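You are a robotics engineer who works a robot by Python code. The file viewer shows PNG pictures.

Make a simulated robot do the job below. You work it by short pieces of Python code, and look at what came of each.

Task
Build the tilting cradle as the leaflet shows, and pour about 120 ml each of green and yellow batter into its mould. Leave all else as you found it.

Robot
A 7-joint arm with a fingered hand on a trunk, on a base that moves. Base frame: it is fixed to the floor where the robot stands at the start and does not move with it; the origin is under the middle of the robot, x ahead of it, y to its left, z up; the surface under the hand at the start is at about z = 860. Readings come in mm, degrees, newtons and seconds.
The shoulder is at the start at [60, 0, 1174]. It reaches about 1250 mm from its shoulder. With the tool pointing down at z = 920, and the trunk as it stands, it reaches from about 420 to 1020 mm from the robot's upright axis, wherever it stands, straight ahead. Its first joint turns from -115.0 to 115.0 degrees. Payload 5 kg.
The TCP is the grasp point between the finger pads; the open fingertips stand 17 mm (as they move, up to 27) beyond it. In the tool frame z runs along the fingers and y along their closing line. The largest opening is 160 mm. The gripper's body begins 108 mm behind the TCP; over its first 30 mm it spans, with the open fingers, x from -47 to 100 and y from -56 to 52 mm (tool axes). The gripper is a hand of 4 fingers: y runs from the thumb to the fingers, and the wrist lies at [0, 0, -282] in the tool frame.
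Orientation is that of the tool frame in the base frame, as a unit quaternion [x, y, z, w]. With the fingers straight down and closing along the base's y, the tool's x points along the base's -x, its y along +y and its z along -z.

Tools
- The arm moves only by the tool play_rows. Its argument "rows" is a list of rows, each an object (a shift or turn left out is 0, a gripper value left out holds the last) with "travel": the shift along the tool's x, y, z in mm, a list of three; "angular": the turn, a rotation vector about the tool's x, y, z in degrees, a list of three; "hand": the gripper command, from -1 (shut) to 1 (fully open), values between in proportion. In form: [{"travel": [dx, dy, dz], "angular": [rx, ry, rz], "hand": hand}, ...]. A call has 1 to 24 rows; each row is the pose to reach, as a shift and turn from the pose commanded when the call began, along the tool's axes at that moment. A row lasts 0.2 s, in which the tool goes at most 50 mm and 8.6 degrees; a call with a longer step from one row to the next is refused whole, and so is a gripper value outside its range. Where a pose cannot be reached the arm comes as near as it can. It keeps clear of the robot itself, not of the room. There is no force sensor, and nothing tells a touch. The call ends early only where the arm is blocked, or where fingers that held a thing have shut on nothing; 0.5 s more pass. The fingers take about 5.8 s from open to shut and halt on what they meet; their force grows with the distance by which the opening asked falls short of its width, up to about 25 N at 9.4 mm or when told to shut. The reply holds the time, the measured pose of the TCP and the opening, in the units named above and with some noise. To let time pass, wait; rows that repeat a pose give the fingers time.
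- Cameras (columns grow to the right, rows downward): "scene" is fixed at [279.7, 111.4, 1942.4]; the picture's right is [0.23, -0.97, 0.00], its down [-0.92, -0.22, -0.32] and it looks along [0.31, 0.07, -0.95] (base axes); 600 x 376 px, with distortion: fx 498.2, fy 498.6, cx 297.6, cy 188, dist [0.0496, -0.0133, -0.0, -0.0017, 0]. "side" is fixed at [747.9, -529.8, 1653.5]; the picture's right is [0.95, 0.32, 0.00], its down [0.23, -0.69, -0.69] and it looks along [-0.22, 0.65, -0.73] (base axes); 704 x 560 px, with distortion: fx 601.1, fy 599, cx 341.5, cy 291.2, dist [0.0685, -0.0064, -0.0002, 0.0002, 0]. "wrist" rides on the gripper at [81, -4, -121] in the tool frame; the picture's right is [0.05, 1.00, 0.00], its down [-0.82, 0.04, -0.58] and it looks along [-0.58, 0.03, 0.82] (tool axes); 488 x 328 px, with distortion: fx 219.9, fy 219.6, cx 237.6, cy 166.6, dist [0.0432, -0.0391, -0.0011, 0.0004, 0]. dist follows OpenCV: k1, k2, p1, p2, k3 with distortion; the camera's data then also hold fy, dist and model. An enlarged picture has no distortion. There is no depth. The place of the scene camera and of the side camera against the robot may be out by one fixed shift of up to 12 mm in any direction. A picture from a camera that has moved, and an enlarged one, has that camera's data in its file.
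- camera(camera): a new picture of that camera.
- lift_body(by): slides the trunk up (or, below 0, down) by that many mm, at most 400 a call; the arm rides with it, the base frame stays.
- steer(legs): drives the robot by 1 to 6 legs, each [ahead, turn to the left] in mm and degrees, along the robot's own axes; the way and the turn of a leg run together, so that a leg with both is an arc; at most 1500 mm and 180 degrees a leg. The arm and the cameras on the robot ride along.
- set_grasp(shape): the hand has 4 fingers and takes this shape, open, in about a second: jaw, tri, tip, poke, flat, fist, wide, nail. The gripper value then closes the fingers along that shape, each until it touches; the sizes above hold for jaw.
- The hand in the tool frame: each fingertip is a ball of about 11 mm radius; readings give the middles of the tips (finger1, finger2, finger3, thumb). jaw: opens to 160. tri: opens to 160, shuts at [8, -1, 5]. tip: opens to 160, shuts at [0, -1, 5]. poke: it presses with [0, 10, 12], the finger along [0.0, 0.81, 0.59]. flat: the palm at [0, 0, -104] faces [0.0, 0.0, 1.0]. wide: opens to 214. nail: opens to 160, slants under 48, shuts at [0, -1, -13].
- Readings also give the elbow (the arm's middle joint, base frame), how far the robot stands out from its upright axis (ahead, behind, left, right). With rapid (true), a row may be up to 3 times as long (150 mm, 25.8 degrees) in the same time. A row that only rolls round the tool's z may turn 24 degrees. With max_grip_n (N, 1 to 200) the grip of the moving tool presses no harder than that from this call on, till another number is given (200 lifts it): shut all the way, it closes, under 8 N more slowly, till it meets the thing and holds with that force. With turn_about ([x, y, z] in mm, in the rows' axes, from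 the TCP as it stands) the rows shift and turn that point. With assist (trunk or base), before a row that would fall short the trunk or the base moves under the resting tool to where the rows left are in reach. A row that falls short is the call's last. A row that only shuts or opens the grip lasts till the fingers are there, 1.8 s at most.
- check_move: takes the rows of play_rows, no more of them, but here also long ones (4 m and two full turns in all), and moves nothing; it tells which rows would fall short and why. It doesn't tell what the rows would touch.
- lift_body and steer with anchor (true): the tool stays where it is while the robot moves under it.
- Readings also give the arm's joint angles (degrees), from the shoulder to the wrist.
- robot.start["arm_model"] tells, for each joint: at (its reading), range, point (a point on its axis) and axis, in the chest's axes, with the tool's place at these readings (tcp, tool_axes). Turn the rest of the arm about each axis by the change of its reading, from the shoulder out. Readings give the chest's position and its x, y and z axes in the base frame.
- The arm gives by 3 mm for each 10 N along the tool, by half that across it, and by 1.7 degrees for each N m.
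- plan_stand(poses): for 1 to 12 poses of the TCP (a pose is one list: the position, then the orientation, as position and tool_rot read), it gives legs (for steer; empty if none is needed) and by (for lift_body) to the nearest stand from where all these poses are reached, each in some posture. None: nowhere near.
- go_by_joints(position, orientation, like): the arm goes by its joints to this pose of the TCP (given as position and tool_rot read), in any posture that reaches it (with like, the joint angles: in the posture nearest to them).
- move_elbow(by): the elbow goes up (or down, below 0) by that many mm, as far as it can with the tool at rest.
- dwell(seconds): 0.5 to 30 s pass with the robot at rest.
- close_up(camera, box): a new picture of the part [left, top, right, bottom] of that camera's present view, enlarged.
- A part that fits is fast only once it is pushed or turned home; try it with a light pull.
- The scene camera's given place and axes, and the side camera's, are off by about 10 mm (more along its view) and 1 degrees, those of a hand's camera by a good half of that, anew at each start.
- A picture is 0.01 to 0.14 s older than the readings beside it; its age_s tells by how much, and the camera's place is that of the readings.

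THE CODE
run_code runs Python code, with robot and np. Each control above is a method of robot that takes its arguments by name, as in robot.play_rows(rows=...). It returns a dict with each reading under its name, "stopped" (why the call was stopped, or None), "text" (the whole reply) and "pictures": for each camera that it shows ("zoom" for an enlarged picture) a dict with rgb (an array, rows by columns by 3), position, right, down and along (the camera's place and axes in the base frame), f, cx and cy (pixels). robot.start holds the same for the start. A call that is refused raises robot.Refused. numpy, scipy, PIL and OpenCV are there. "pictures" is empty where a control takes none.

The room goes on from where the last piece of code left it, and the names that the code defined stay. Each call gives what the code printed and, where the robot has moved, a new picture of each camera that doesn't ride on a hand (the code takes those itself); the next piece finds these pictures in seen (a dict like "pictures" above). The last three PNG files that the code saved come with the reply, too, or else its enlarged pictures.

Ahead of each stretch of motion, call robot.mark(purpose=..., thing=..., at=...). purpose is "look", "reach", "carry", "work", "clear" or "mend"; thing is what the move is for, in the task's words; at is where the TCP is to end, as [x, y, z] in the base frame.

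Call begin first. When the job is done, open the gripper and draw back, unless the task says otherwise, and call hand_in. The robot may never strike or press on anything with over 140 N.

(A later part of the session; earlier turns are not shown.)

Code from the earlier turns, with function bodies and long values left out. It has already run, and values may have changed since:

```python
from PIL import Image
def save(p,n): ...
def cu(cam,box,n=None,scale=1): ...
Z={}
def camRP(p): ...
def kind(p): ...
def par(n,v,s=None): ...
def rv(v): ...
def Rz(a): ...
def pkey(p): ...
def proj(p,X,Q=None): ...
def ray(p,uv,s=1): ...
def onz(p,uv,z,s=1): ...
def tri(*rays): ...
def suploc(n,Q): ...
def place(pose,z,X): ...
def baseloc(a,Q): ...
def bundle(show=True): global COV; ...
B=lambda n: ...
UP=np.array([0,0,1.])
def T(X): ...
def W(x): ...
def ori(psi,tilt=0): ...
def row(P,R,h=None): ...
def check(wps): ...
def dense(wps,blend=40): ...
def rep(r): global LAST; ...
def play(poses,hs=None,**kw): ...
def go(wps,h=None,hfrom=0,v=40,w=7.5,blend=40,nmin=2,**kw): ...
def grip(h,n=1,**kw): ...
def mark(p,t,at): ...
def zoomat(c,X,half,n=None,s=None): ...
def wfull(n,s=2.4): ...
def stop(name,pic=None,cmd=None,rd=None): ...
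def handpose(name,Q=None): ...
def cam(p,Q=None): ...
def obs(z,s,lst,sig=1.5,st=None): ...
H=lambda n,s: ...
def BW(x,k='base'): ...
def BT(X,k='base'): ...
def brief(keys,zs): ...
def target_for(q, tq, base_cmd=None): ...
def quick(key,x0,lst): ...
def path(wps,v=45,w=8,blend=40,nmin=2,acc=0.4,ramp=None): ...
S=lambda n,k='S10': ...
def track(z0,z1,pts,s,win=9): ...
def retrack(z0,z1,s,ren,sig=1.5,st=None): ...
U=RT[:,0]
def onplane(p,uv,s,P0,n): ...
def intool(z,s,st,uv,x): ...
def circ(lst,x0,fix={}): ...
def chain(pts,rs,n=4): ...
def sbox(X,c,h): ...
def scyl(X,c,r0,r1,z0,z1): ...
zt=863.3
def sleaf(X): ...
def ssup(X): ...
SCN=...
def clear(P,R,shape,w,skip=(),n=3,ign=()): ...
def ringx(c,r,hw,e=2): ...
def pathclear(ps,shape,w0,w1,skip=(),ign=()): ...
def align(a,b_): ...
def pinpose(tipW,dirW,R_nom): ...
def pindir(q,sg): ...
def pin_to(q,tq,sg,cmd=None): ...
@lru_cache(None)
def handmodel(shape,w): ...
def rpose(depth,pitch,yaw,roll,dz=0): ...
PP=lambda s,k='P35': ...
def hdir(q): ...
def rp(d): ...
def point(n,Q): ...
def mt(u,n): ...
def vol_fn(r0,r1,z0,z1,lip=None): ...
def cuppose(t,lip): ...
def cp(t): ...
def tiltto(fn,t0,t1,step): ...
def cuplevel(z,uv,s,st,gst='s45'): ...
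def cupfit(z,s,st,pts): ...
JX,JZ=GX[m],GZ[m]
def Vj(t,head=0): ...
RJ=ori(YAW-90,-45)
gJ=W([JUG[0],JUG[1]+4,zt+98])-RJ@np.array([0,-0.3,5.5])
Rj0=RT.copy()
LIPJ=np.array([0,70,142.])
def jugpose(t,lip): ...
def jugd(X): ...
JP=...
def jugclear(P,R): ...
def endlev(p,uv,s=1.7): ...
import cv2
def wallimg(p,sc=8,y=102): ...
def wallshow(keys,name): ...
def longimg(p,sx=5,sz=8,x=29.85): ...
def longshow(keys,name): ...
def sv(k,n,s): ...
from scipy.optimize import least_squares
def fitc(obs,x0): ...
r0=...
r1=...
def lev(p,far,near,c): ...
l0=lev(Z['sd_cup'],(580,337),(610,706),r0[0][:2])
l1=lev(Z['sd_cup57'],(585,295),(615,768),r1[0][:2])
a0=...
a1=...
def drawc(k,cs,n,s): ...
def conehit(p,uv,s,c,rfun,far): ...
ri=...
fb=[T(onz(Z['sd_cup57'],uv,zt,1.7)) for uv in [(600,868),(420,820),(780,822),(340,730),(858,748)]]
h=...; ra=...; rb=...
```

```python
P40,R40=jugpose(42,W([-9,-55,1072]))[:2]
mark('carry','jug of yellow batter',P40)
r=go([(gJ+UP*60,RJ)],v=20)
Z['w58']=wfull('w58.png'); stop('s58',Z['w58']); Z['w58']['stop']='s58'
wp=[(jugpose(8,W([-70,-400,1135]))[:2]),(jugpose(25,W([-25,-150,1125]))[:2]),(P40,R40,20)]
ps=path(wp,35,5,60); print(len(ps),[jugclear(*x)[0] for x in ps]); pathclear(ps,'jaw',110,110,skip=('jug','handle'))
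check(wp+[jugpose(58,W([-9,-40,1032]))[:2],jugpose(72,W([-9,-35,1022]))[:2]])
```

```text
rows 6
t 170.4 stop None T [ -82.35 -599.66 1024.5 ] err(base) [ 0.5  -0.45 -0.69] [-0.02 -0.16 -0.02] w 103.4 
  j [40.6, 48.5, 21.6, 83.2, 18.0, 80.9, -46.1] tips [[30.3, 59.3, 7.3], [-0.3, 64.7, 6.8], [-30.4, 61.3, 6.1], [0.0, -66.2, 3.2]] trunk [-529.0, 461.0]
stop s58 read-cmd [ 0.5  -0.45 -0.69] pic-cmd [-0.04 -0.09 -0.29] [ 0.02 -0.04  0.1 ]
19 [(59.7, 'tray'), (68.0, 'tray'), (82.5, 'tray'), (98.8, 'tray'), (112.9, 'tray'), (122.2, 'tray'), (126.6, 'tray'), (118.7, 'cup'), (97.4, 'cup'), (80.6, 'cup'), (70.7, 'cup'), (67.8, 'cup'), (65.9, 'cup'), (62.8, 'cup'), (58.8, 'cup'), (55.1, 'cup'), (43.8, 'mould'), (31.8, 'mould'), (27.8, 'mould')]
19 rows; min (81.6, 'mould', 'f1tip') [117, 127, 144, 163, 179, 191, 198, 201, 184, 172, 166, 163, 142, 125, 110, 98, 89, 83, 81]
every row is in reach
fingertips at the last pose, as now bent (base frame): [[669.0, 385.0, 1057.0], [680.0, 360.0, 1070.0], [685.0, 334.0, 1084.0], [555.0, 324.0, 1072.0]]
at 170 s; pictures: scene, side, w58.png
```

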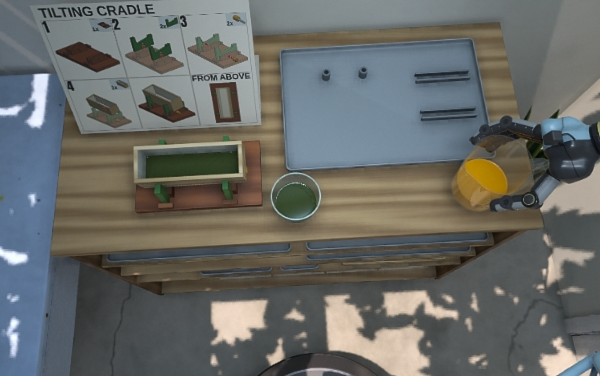

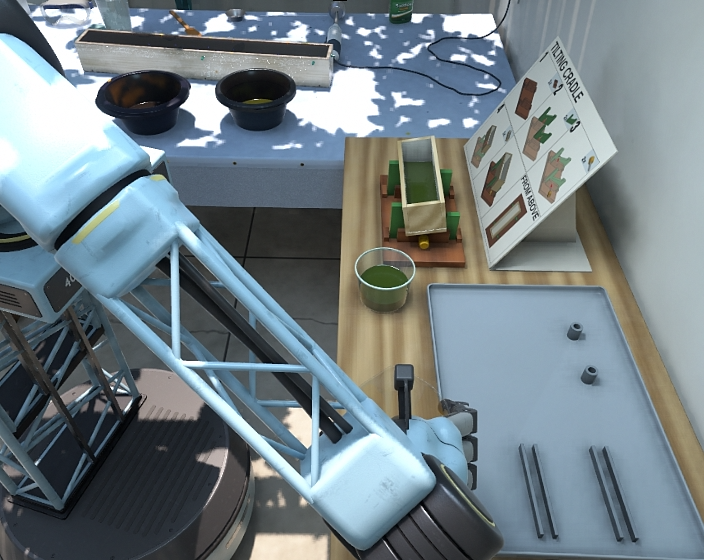

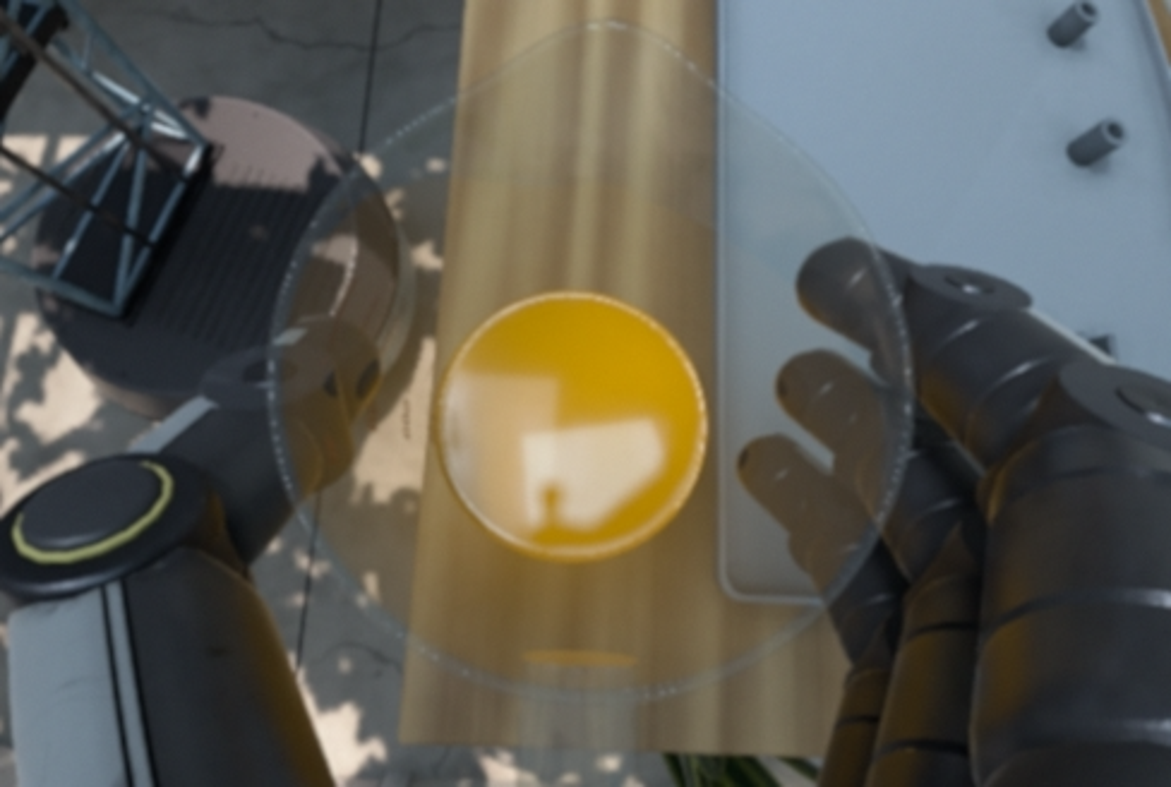

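```python
P48,R48=jugpose(48,W([-9,-42,1062]))[:2]
wp=[(jugpose(8,W([-70,-400,1125]))[:2]),(jugpose(28,W([-25,-150,1112]))[:2]),(P48,R48,20)]
ps=path(wp,35,5,60); print([jugclear(*x)[0] for x in ps][-12:])
mark('carry','jug of yellow batter',P48)
r=play(ps)
Z['w59']=wfull('w59.png'); stop('s59',Z['w59']); Z['w59']['stop']='s59'
Z['sd_59']=zoomat('side',W([0,-40,1010]),110,'sd_59.png')
Z['sc_59']=zoomat('scene',W([0,-60,1010]),100,'sc_59.png')
```

```text
[(107.1, 'cup'), (85.6, 'cup'), (69.1, 'cup'), (60.7, 'cup'), (58.6, 'cup'), (57.3, 'cup'), (55.4, 'cup'), (53.4, 'cup'), (49.8, 'mould'), (35.8, 'mould'), (25.6, 'mould'), (21.8, 'mould')]
t 174.6 stop None T [  -9.28 -117.86 1085.4 ] err(base) [-0.76  0.51 -1.7 ] [0.12 0.05 0.16] w 103.0 
  j [-17.8, 26.6, 17.1, 100.6, -12.4, 55.3, 23.5] tips [[30.3, 59.3, 7.3], [-0.3, 64.7, 6.8], [-29.5, 60.6, 5.9], [0.0, -66.2, 3.2]] trunk [-529.0, 461.0]
stop s59 read-cmd [-0.76  0.51 -1.7 ] pic-cmd [-2.78 -0.39 -0.29] [0.2  0.21 0.23]
at 176 s; pictures: scene, side, w59.png, sd_59.png, sc_59.png
```

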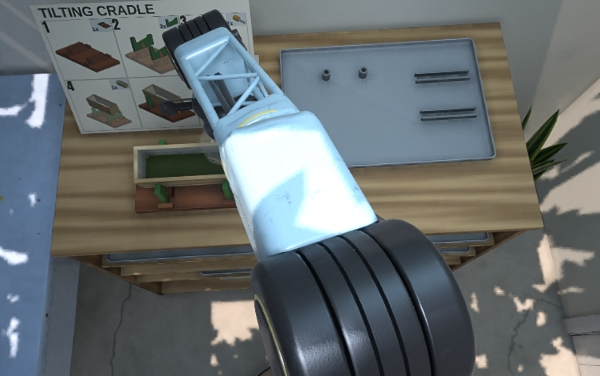

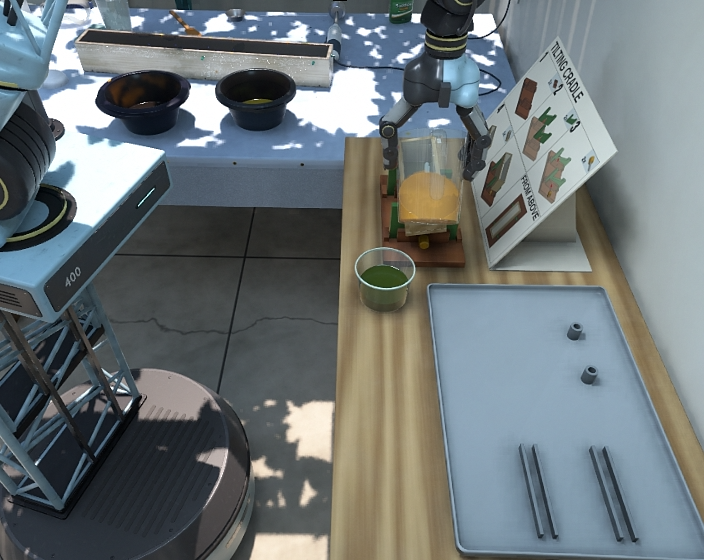

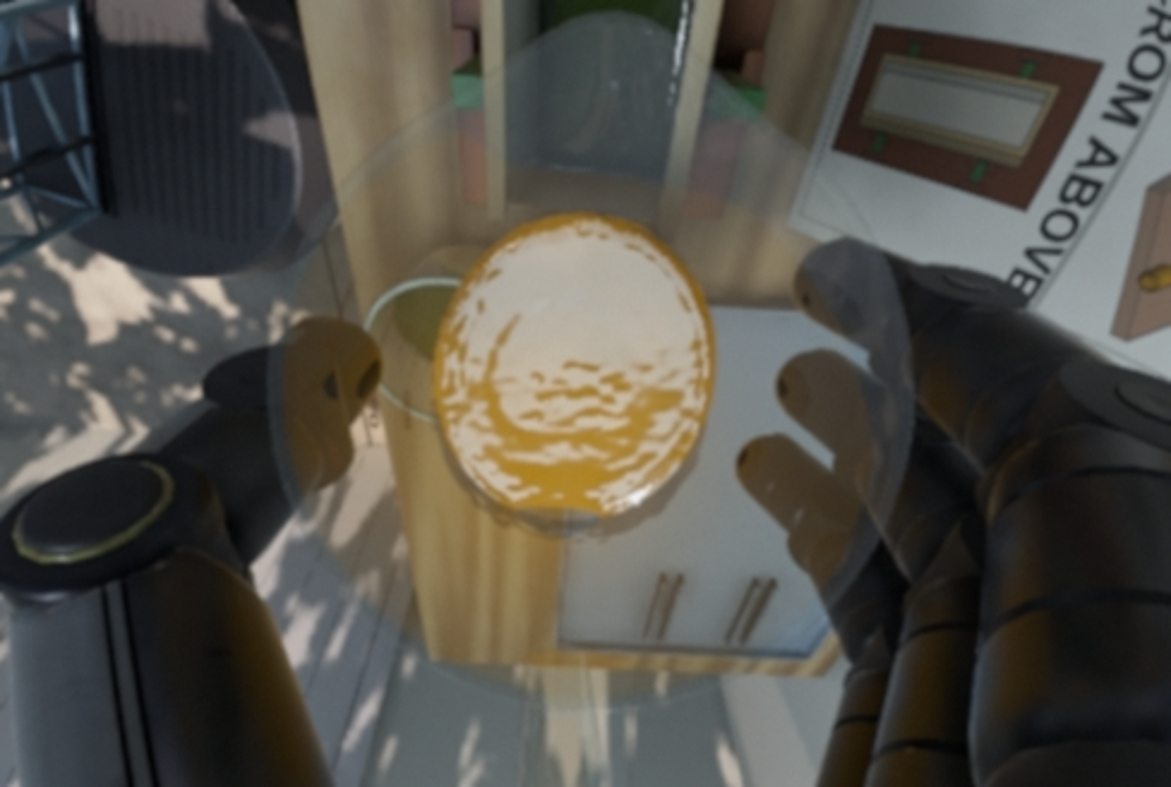

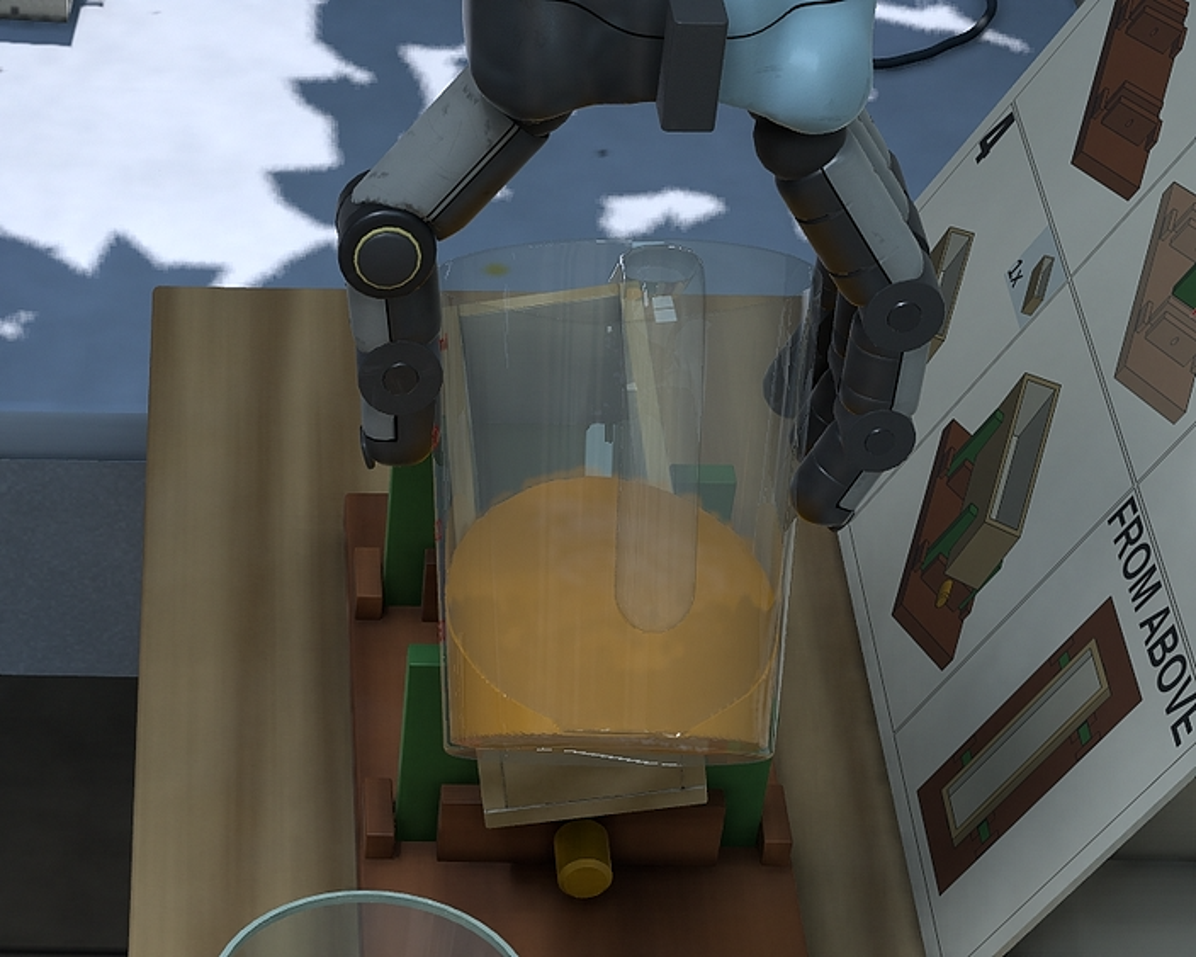

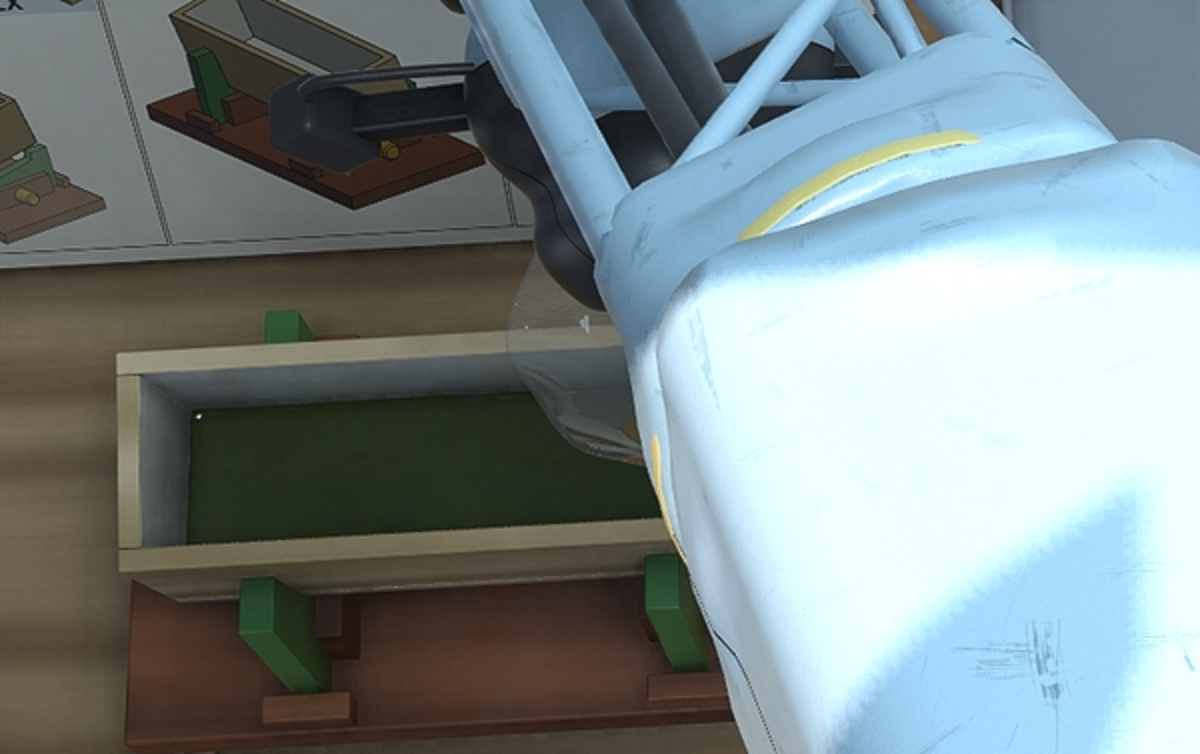

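```python
Ph0,Rh0=handpose('s57'); PJ_true=W([-83.2,-599.2,zt])
PjH=Rh0.T@(PJ_true-Ph0); RjH=Rh0.T@Rj0
def jugframe(st):
    P,R=handpose(st); return P+R@PjH,R@RjH
print('grid',JZ.min(),JZ.max(),JX.max(), JX[JZ<JZ.min()+.1].max())
rin=lambda h:50.8+(57.6-50.8)*(h-40.7)/(142-40.7)
def jughit(p,uv,s,st,last=True):
    Pc,Rc=jugframe(st); P,d=ray(p,uv,s); P=Rc.T@(P-Pc); d=Rc.T@d/np.linalg.norm(d); t0=-(P-[0,0,70])@d
    X=P+np.outer(np.arange(t0-130,t0+130,.05),d); ins=(np.hypot(X[:,0],X[:,1])<rin(X[:,2]))&(X[:,2]>3)&(X[:,2]<142)
    i=np.where(ins)[0]; return X[i[-1] if last else i[0]] if len(i) else None
for uv in [(578,213),(500,242),(660,240),(433,375),(718,370),(470,478),(668,478),(565,514)]:
    X=jughit(Z['w59'],uv,2.4,'s59'); Pc,Rc=jugframe('s59'); print(uv,X,T(Pc+Rc@X))
for uv,l in [((585,476),1),((490,506),1),((700,508),1),((500,700),0),((735,710),0)]:
    X=jughit(Z['sd_59'],uv,1.7,'s59',l); print(uv,X,T(Pc+Rc@X))
print('lip',T(Pc+Rc@LIPJ),'tilt',np.degrees(np.arccos(Rc[2,2])))
print('lip px scene',(proj(Z['sc_59'],Pc+Rc@LIPJ)+.5)*2,'wrist',(proj(Z['w59'],Pc+Rc@LIPJ)+.5)*2.4)
for hd in (-25,-22,-20,-18,-15): print(hd,Vj(48,hd))
```

```text
grid 3.4 141.79999999999998 68.3999999999995 48.39999999999957
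(578, 213) [-4.09 54.23 94.14] [ -13.4   -87.68 1042.1 ]
(500, 242) [-26.85  46.79  87.72] [ -36.14  -97.44 1043.38]
(660, 240) [21.08 49.78 89.58] [  11.78  -94.01 1042.28]
(433, 375) [-50.51  11.44  55.71] [ -59.75 -144.93 1048.2 ]
(718, 370) [48.73 18.16 58.89] [  39.48 -137.96 1045.07]
(470, 478) [-42.54 -22.9    3.68] [ -51.73 -206.54 1038.75]
(668, 478) [ 44.42 -18.71   3.03] [  35.21 -204.12 1034.97]
(565, 514) [ -0.45 -36.42   3.02] [  -9.61 -216.06 1048.22]
(585, 476) [-4.3  54.26 95.16] [ -13.61  -86.89 1042.77]
(490, 506) [-36.13  39.49  81.54] [ -45.41 -106.94 1044.67]
(700, 508) [31.21 43.63 83.07] [  21.92 -102.96 1042.45]
(500, 700) [-38.62 -29.52   8.23] [ -47.79 -207.6  1046.7 ]
(735, 710) [ 29.45 -38.42   5.14] [  20.3  -215.79 1051.05]
lip [  -9.3   -41.59 1062.49] tilt 47.880657295506296
lip px scene [[514.73 345.66]] wrist [[615.06  24.17]]
-25 222.956544
-22 252.713984
-20 273.869824
-18 295.67078399999997
-15 329.567232
at 176 s; pictures: none, as the robot has not moved
```

```python
def jp(t):
    return jugpose(t,W([-9,np.interp(t,[48,58,72],[-42,-32,-28]),np.interp(t,[48,55,58,62,67,72,78],[1062,1044,1038,1032,1026,1021,1017])]))[:2]
print([(t,jugclear(*jp(t))[0]) for t in (50,55,58,62,67,72,76)])
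mark('work','pour yellow batter into the mould',jp(68)[0])
r=play([jp(t) for t in [48.6,50,51.5,53,54.5,56,57.3,58.4,59.3,60,60.6,61.1,61.5,61.8,62]])
def looks(n):
    Z['w%d'%n]=wfull('w%d.png'%n); stop('s%d'%n,Z['w%d'%n]); Z['w%d'%n]['stop']='s%d'%n
    Z['sd_%d'%n]=zoomat('side',W([0,-60,1030]),80,'sd_%d.png'%n)
    Z['sc_%d'%n]=zoomat('scene',W([0,0,975]),65,'sc_%d.png'%n)
looks(60)
```

```text
[(50, (20.4, 'mould')), (55, (14.8, 'mould')), (58, (13.0, 'mould')), (62, (13.5, 'mould')), (67, (15.4, 'mould')), (72, (18.1, 'mould')), (76, (21.8, 'mould'))]
t 179.2 stop None T [  -7.87  -98.97 1075.2 ] err(base) [0.76 0.35 0.32] [ 0.14  0.13 -0.1 ] w 102.8 
  j [-29.2, 30.3, 12.0, 97.0, -24.4, 62.5, 36.3] tips [[29.8, 59.3, 5.2], [-0.3, 64.7, 6.8], [-29.5, 60.6, 5.9], [0.0, -66.2, 3.2]] trunk [-529.0, 461.0]
stop s60 read-cmd [0.76 0.35 0.32] pic-cmd [0.63 0.61 1.22] [ 0.15  0.24 -0.03]
at 180 s; pictures: scene, side, w60.png, sd_60.png, sc_60.png
```

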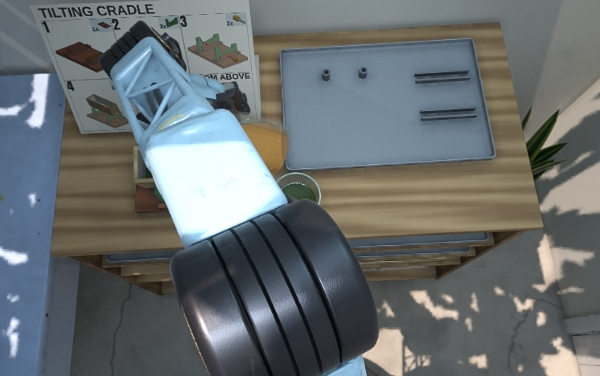

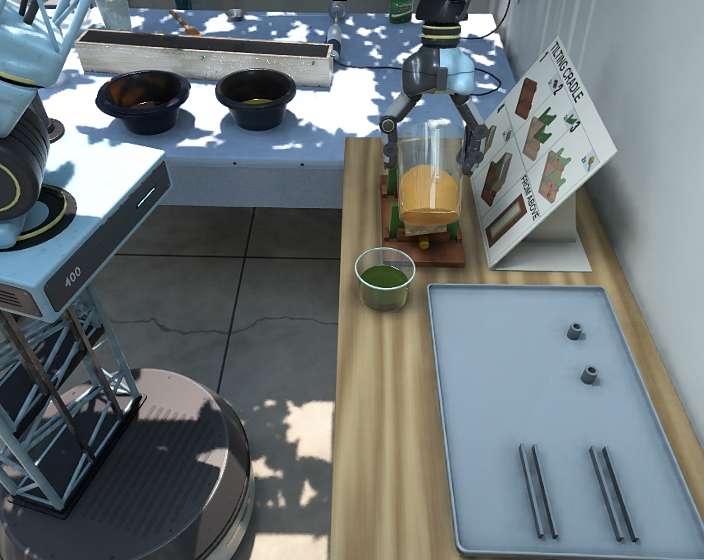

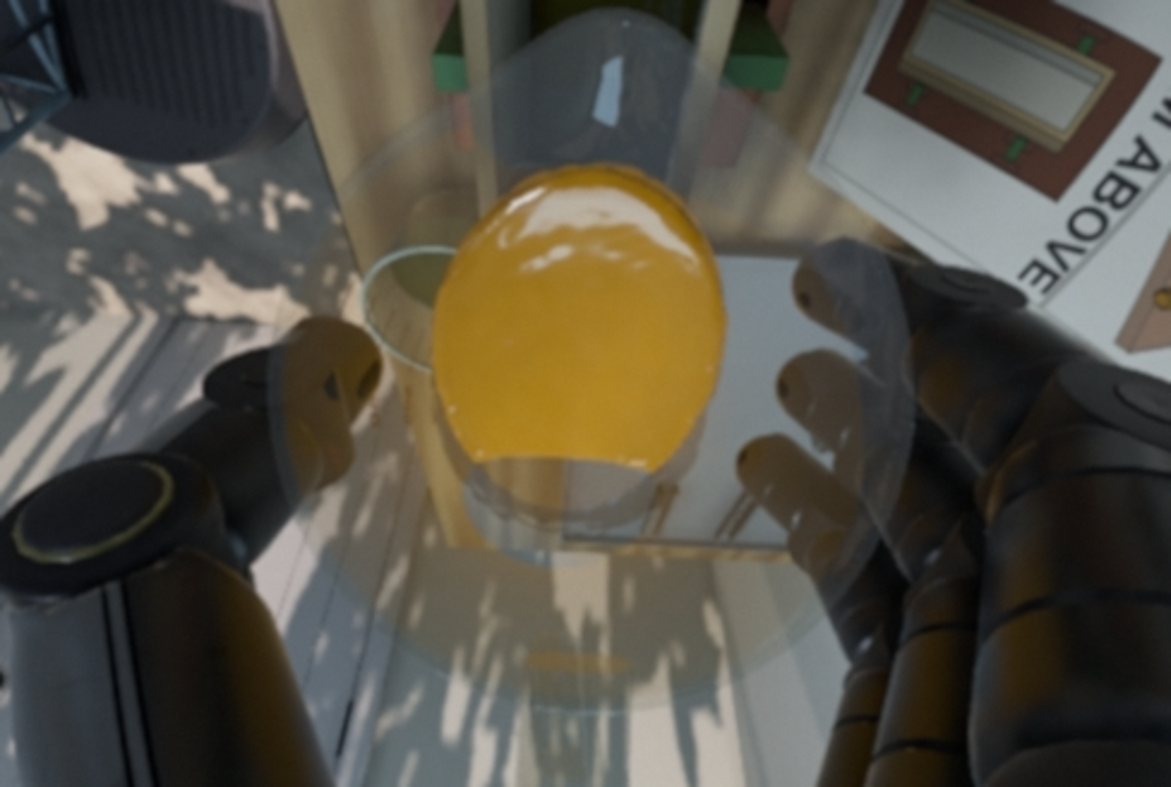

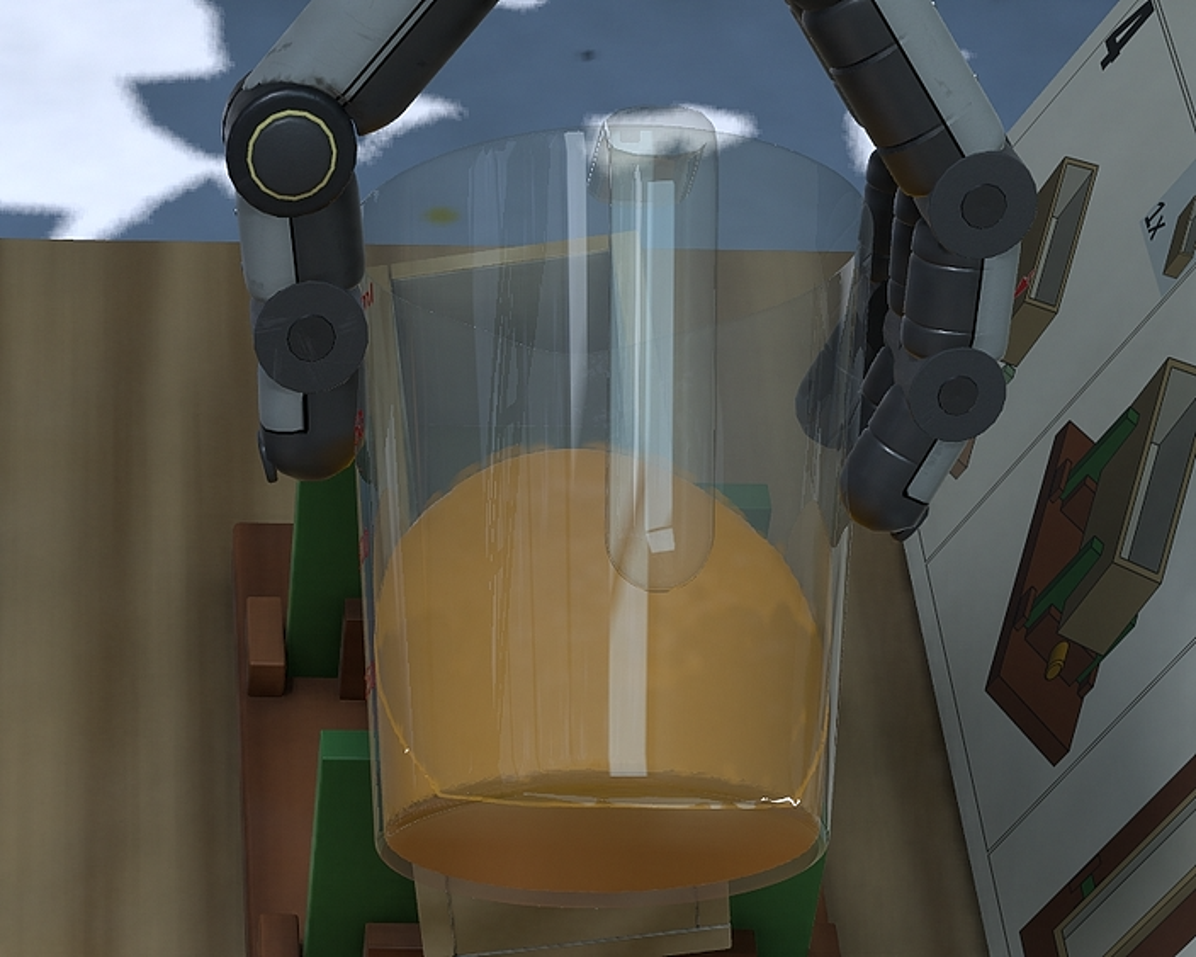

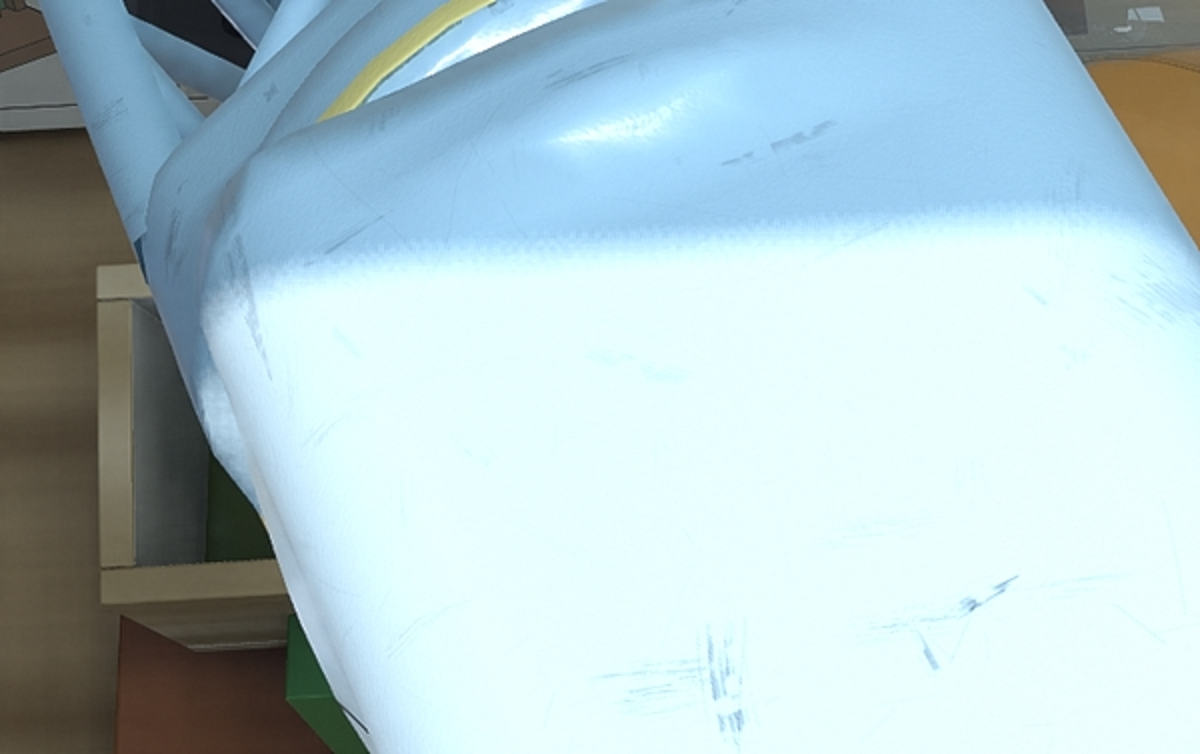

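```python
def fitliq(obs,st):
    Pc,Rc=jugframe(st); Xs=[]
    for p,uv,s,l in obs:
        X=jughit(p,uv,s,st,l)
        if X is not None: Xs.append(X); print(uv,X.round(1),T(Pc+Rc@X).round(1))
    Xs=np.array(Xs); c=Xs[:,1:].mean(0); n=np.linalg.svd(Xs[:,1:]-c)[2][-1]; n=n*np.sign(n[1])
    v=(((JX-c[0])*n[0]+(JZ-c[1])*n[1])<0).sum()*.512/1000
    print('surface tilt',np.degrees(np.arctan2(-n[0],n[1])).round(1),'vol',round(v,1),'head',round(-((np.array([69,141.7])-c)@n),1),'res',((Xs[:,1:]-c)@n).round(1),'lip',T(Pc+Rc@LIPJ).round(1))
p=Z['w60']; q=Z['sd_60']
fitliq([(p,(592,165),2.4,1),(p,(495,208),2.4,1),(p,(690,212),2.4,1),(p,(560,459),2.4,1),(q,(575,449),1.7,1),(q,(440,503),1.7,1),(q,(730,502),1.7,1),(q,(620,801),1.7,0)],'s60')
Z['w60b']=wfull('w60b.png'); Z['w60b']['stop']='s60'
Z['sd_60b']=zoomat('side',W([0,-60,1030]),80,'sd_60b.png')
Z['sc_60b']=zoomat('scene',W([0,-170,1020]),50,'sc_60b.png')
```

```text
(592, 165) [ -1.8  55.8 115.2] [  -9.4  -60.7 1033.6]
(495, 208) [-26.8  48.2 104.8] [ -34.3  -73.4 1035.4]
(690, 212) [ 25.3  49.1 107.6] [  17.8  -70.7 1035.7]
(560, 459) [ -3.8 -12.7   3. ] [ -11.7 -191.9 1041.1]
(575, 449) [ -0.3  56.1 120.4] [  -7.8  -56.  1035.7]
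(440, 503) [-34.2  42.6  98.4] [ -41.8  -81.6 1037.3]
(730, 502) [ 34.3  42.7 100.3] [  26.8  -80.1 1038. ]
(620, 801) [ 0.5 -4.   3. ] [  -7.3 -187.8 1033.4]
surface tilt 61.1 vol 238.1 head 0.9 res [-2.1 -0.5 -0.1  3.5  0.   1.2  2.1 -4.1] lip [  -7.5  -30.4 1033.6]
at 182 s; pictures: w60b.png, sd_60b.png, sc_60b.png
```

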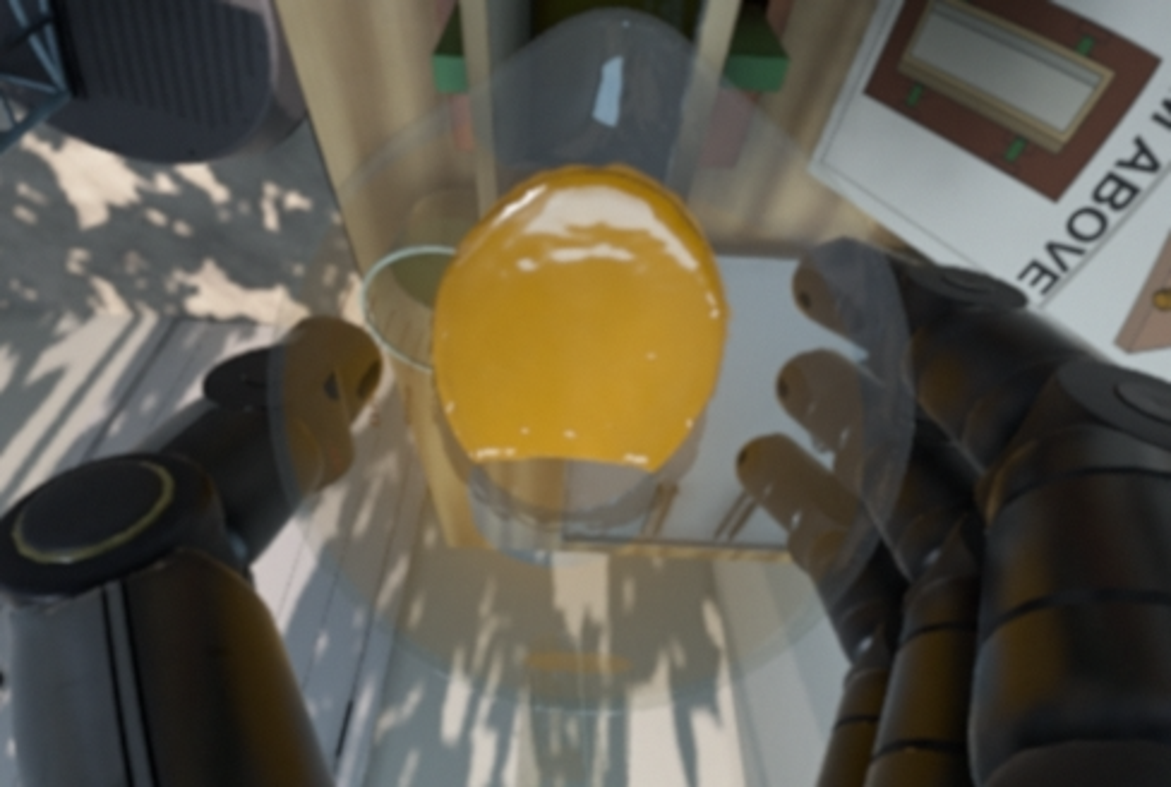

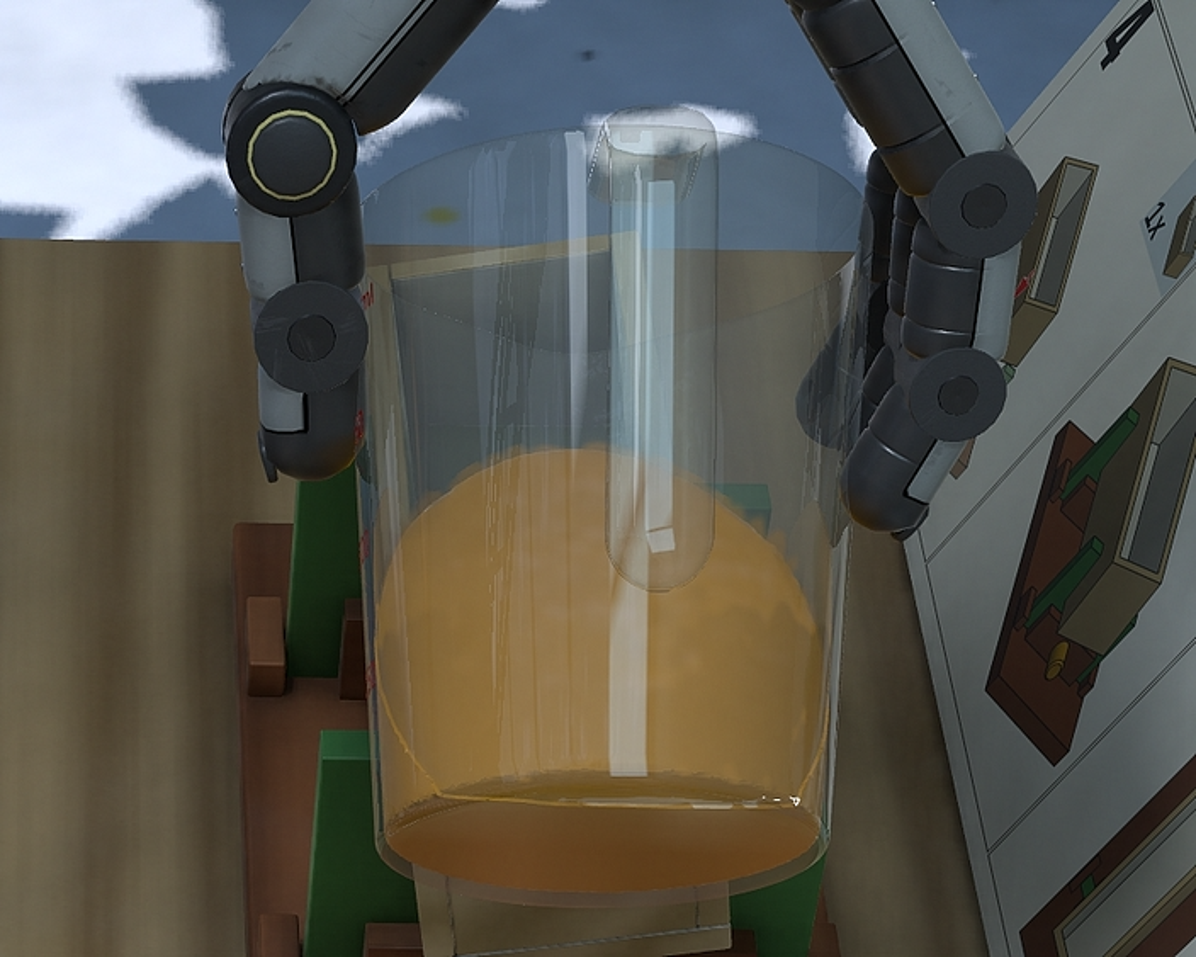

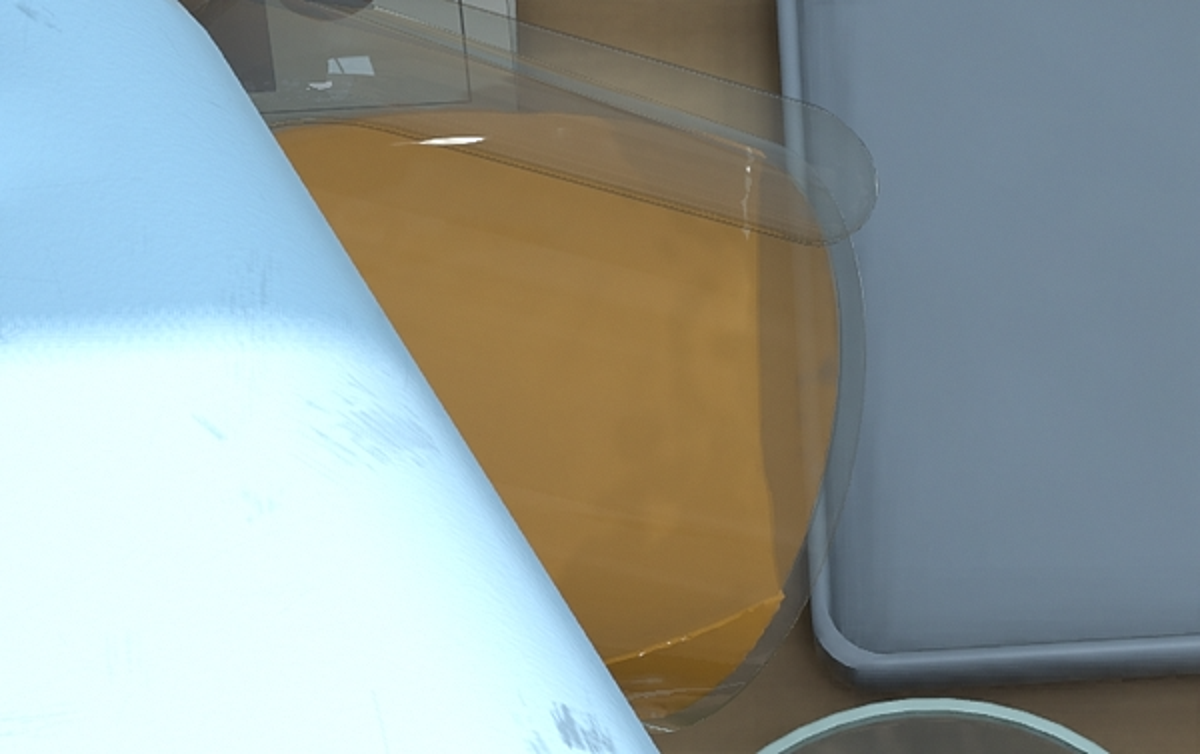

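```python
def circres(p,uvs,s,Pc,Rc,h,r):
    a=np.linspace(0,2*np.pi,1440); C=Pc+np.c_[r*np.cos(a),r*np.sin(a),np.full(a.size,h)]@Rc.T; o=[]
    for uv in uvs:
        P,d=ray(p,uv,s); d=d/np.linalg.norm(d); E=np.cross(C-P,d); i=np.linalg.norm(E,axis=1).argmin()
        tg=Rc@[-np.sin(a[i]),np.cos(a[i]),0]; n=np.cross(tg,d); o.append((C[i]-P)@n/np.linalg.norm(n))
    return o
Pc0,Rc0=jugframe('s60'); G=Pc0+Rc0@[0,0,110]
def fr(x): 
    R=rv(U*x[3])@Rc0; return G+W(x[:3])-W([0,0,0])-R@[0,0,110],R
def res(x):
    Pc,Rc=fr(x); q=Z['sd_60b']; s=Z['sc_60b']; w=Z['w60b']
    o=circres(q,[(605,908),(385,862),(822,862)],1.7,Pc,Rc,0,x[6])+circres(s,[(866,350),(845,520),(800,630),(700,720)],2,Pc,Rc,0,x[6])
    o+=circres(q,[(580,128),(450,150),(800,160),(590,353) ][:3],1.7,Pc,Rc,142,60)+circres(w,[(590,712),(266,390),(916,400)],2.4,Pc,Rc,142,60)
    o+=circres(q,[(605,891),(385,838),(821,828),(470,880),(740,874)],1.7,Pc,Rc,x[4],x[5])+circres(s,[(840,330),(825,480),(775,630)],2,Pc,Rc,x[4],x[5])
    return o+[x[0]*.3,x[1]*.3,x[2]*.3]
r=least_squares(res,[0,0,0,0,5,48,50.5],diff_step=None); print(r.x,np.round(r.fun,1))
Pc,Rc=fr(r.x); print('tilt',np.degrees(np.arccos(Rc[2,2])),'lip',T(Pc+Rc@LIPJ))
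for a,b in [((438,795),(782,597)),((800,806),(762,152))]:
    X=tri(ray(Z['sd_60b'],a,1.7),ray(Z['sc_60b'],b,2)); X=X[0] if isinstance(X,tuple) else X; print(T(X),Rc.T@(X-Pc))
```

```text
[-1.32 -2.01  0.52  5.74  2.91 48.58 51.34] [-0.4  0.3 -0.5 -0.4  0.5  0.8 -0.8  0.1 -0.7  1.   0.4 -0.1  1.6  0.  -0.4  0.7 -0.   0.2 -0.6 -0.3  1.4 -0.4 -0.6  0.2]
tilt 56.14640304052976 lip [  -8.79  -28.03 1040.51]
[ -48.59 -197.21 1041.61] [-39.45 -25.1    1.97]
[  30.47 -197.61 1040.75] [ 39.61 -24.73   1.45]
at 182 s; pictures: none, as the robot has not moved
```

```python
XS60=r.x.copy(); PcS,RcS=fr(XS60)
def jc2(Pc,Rc):
    X=T(Pc+(JP*[1.015,1.015,1])@Rc.T); return sorted([(round(float(SCN[k](X).min()),1),k) for k in ['mould','cup','sup']])[:2]
print(jc2(PcS,RcS))
def drawj(k,Pc,Rc,n,s,g=1.3):
    im=np.array(Image.fromarray(np.array(Z[k]['rgb'],dtype=np.uint8)).resize((int(Z[k]['rgb'].shape[1]*s),int(Z[k]['rgb'].shape[0]*s)),Image.BICUBIC)); im=np.clip(im*g,0,255).astype(np.uint8)
    a=np.linspace(0,2*np.pi,50)
    for h,rr,col in [(0,51.3,(255,0,0)),(2.9,48.6,(0,0,255)),(142,60,(255,0,0))]:
        for uv in (proj(Z[k],Pc+np.c_[rr*np.cos(a),rr*np.sin(a),np.full(a.size,h)]@Rc.T)+.5)*s-.5: cv2.circle(im,(int(round(uv[0])),int(round(uv[1]))),1,col,-1)
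    Image.fromarray(im).save(n)
drawj('sd_59',*jugframe('s59'),'a.png',1.7); drawj('sd_60b',PcS,RcS,'b.png',1.7); drawj('w60b',PcS,RcS,'c.png',2.4)
```

```text
[(10.2, 'mould'), (52.5, 'cup')]
at 182 s; pictures: a.png, b.png, c.png
```

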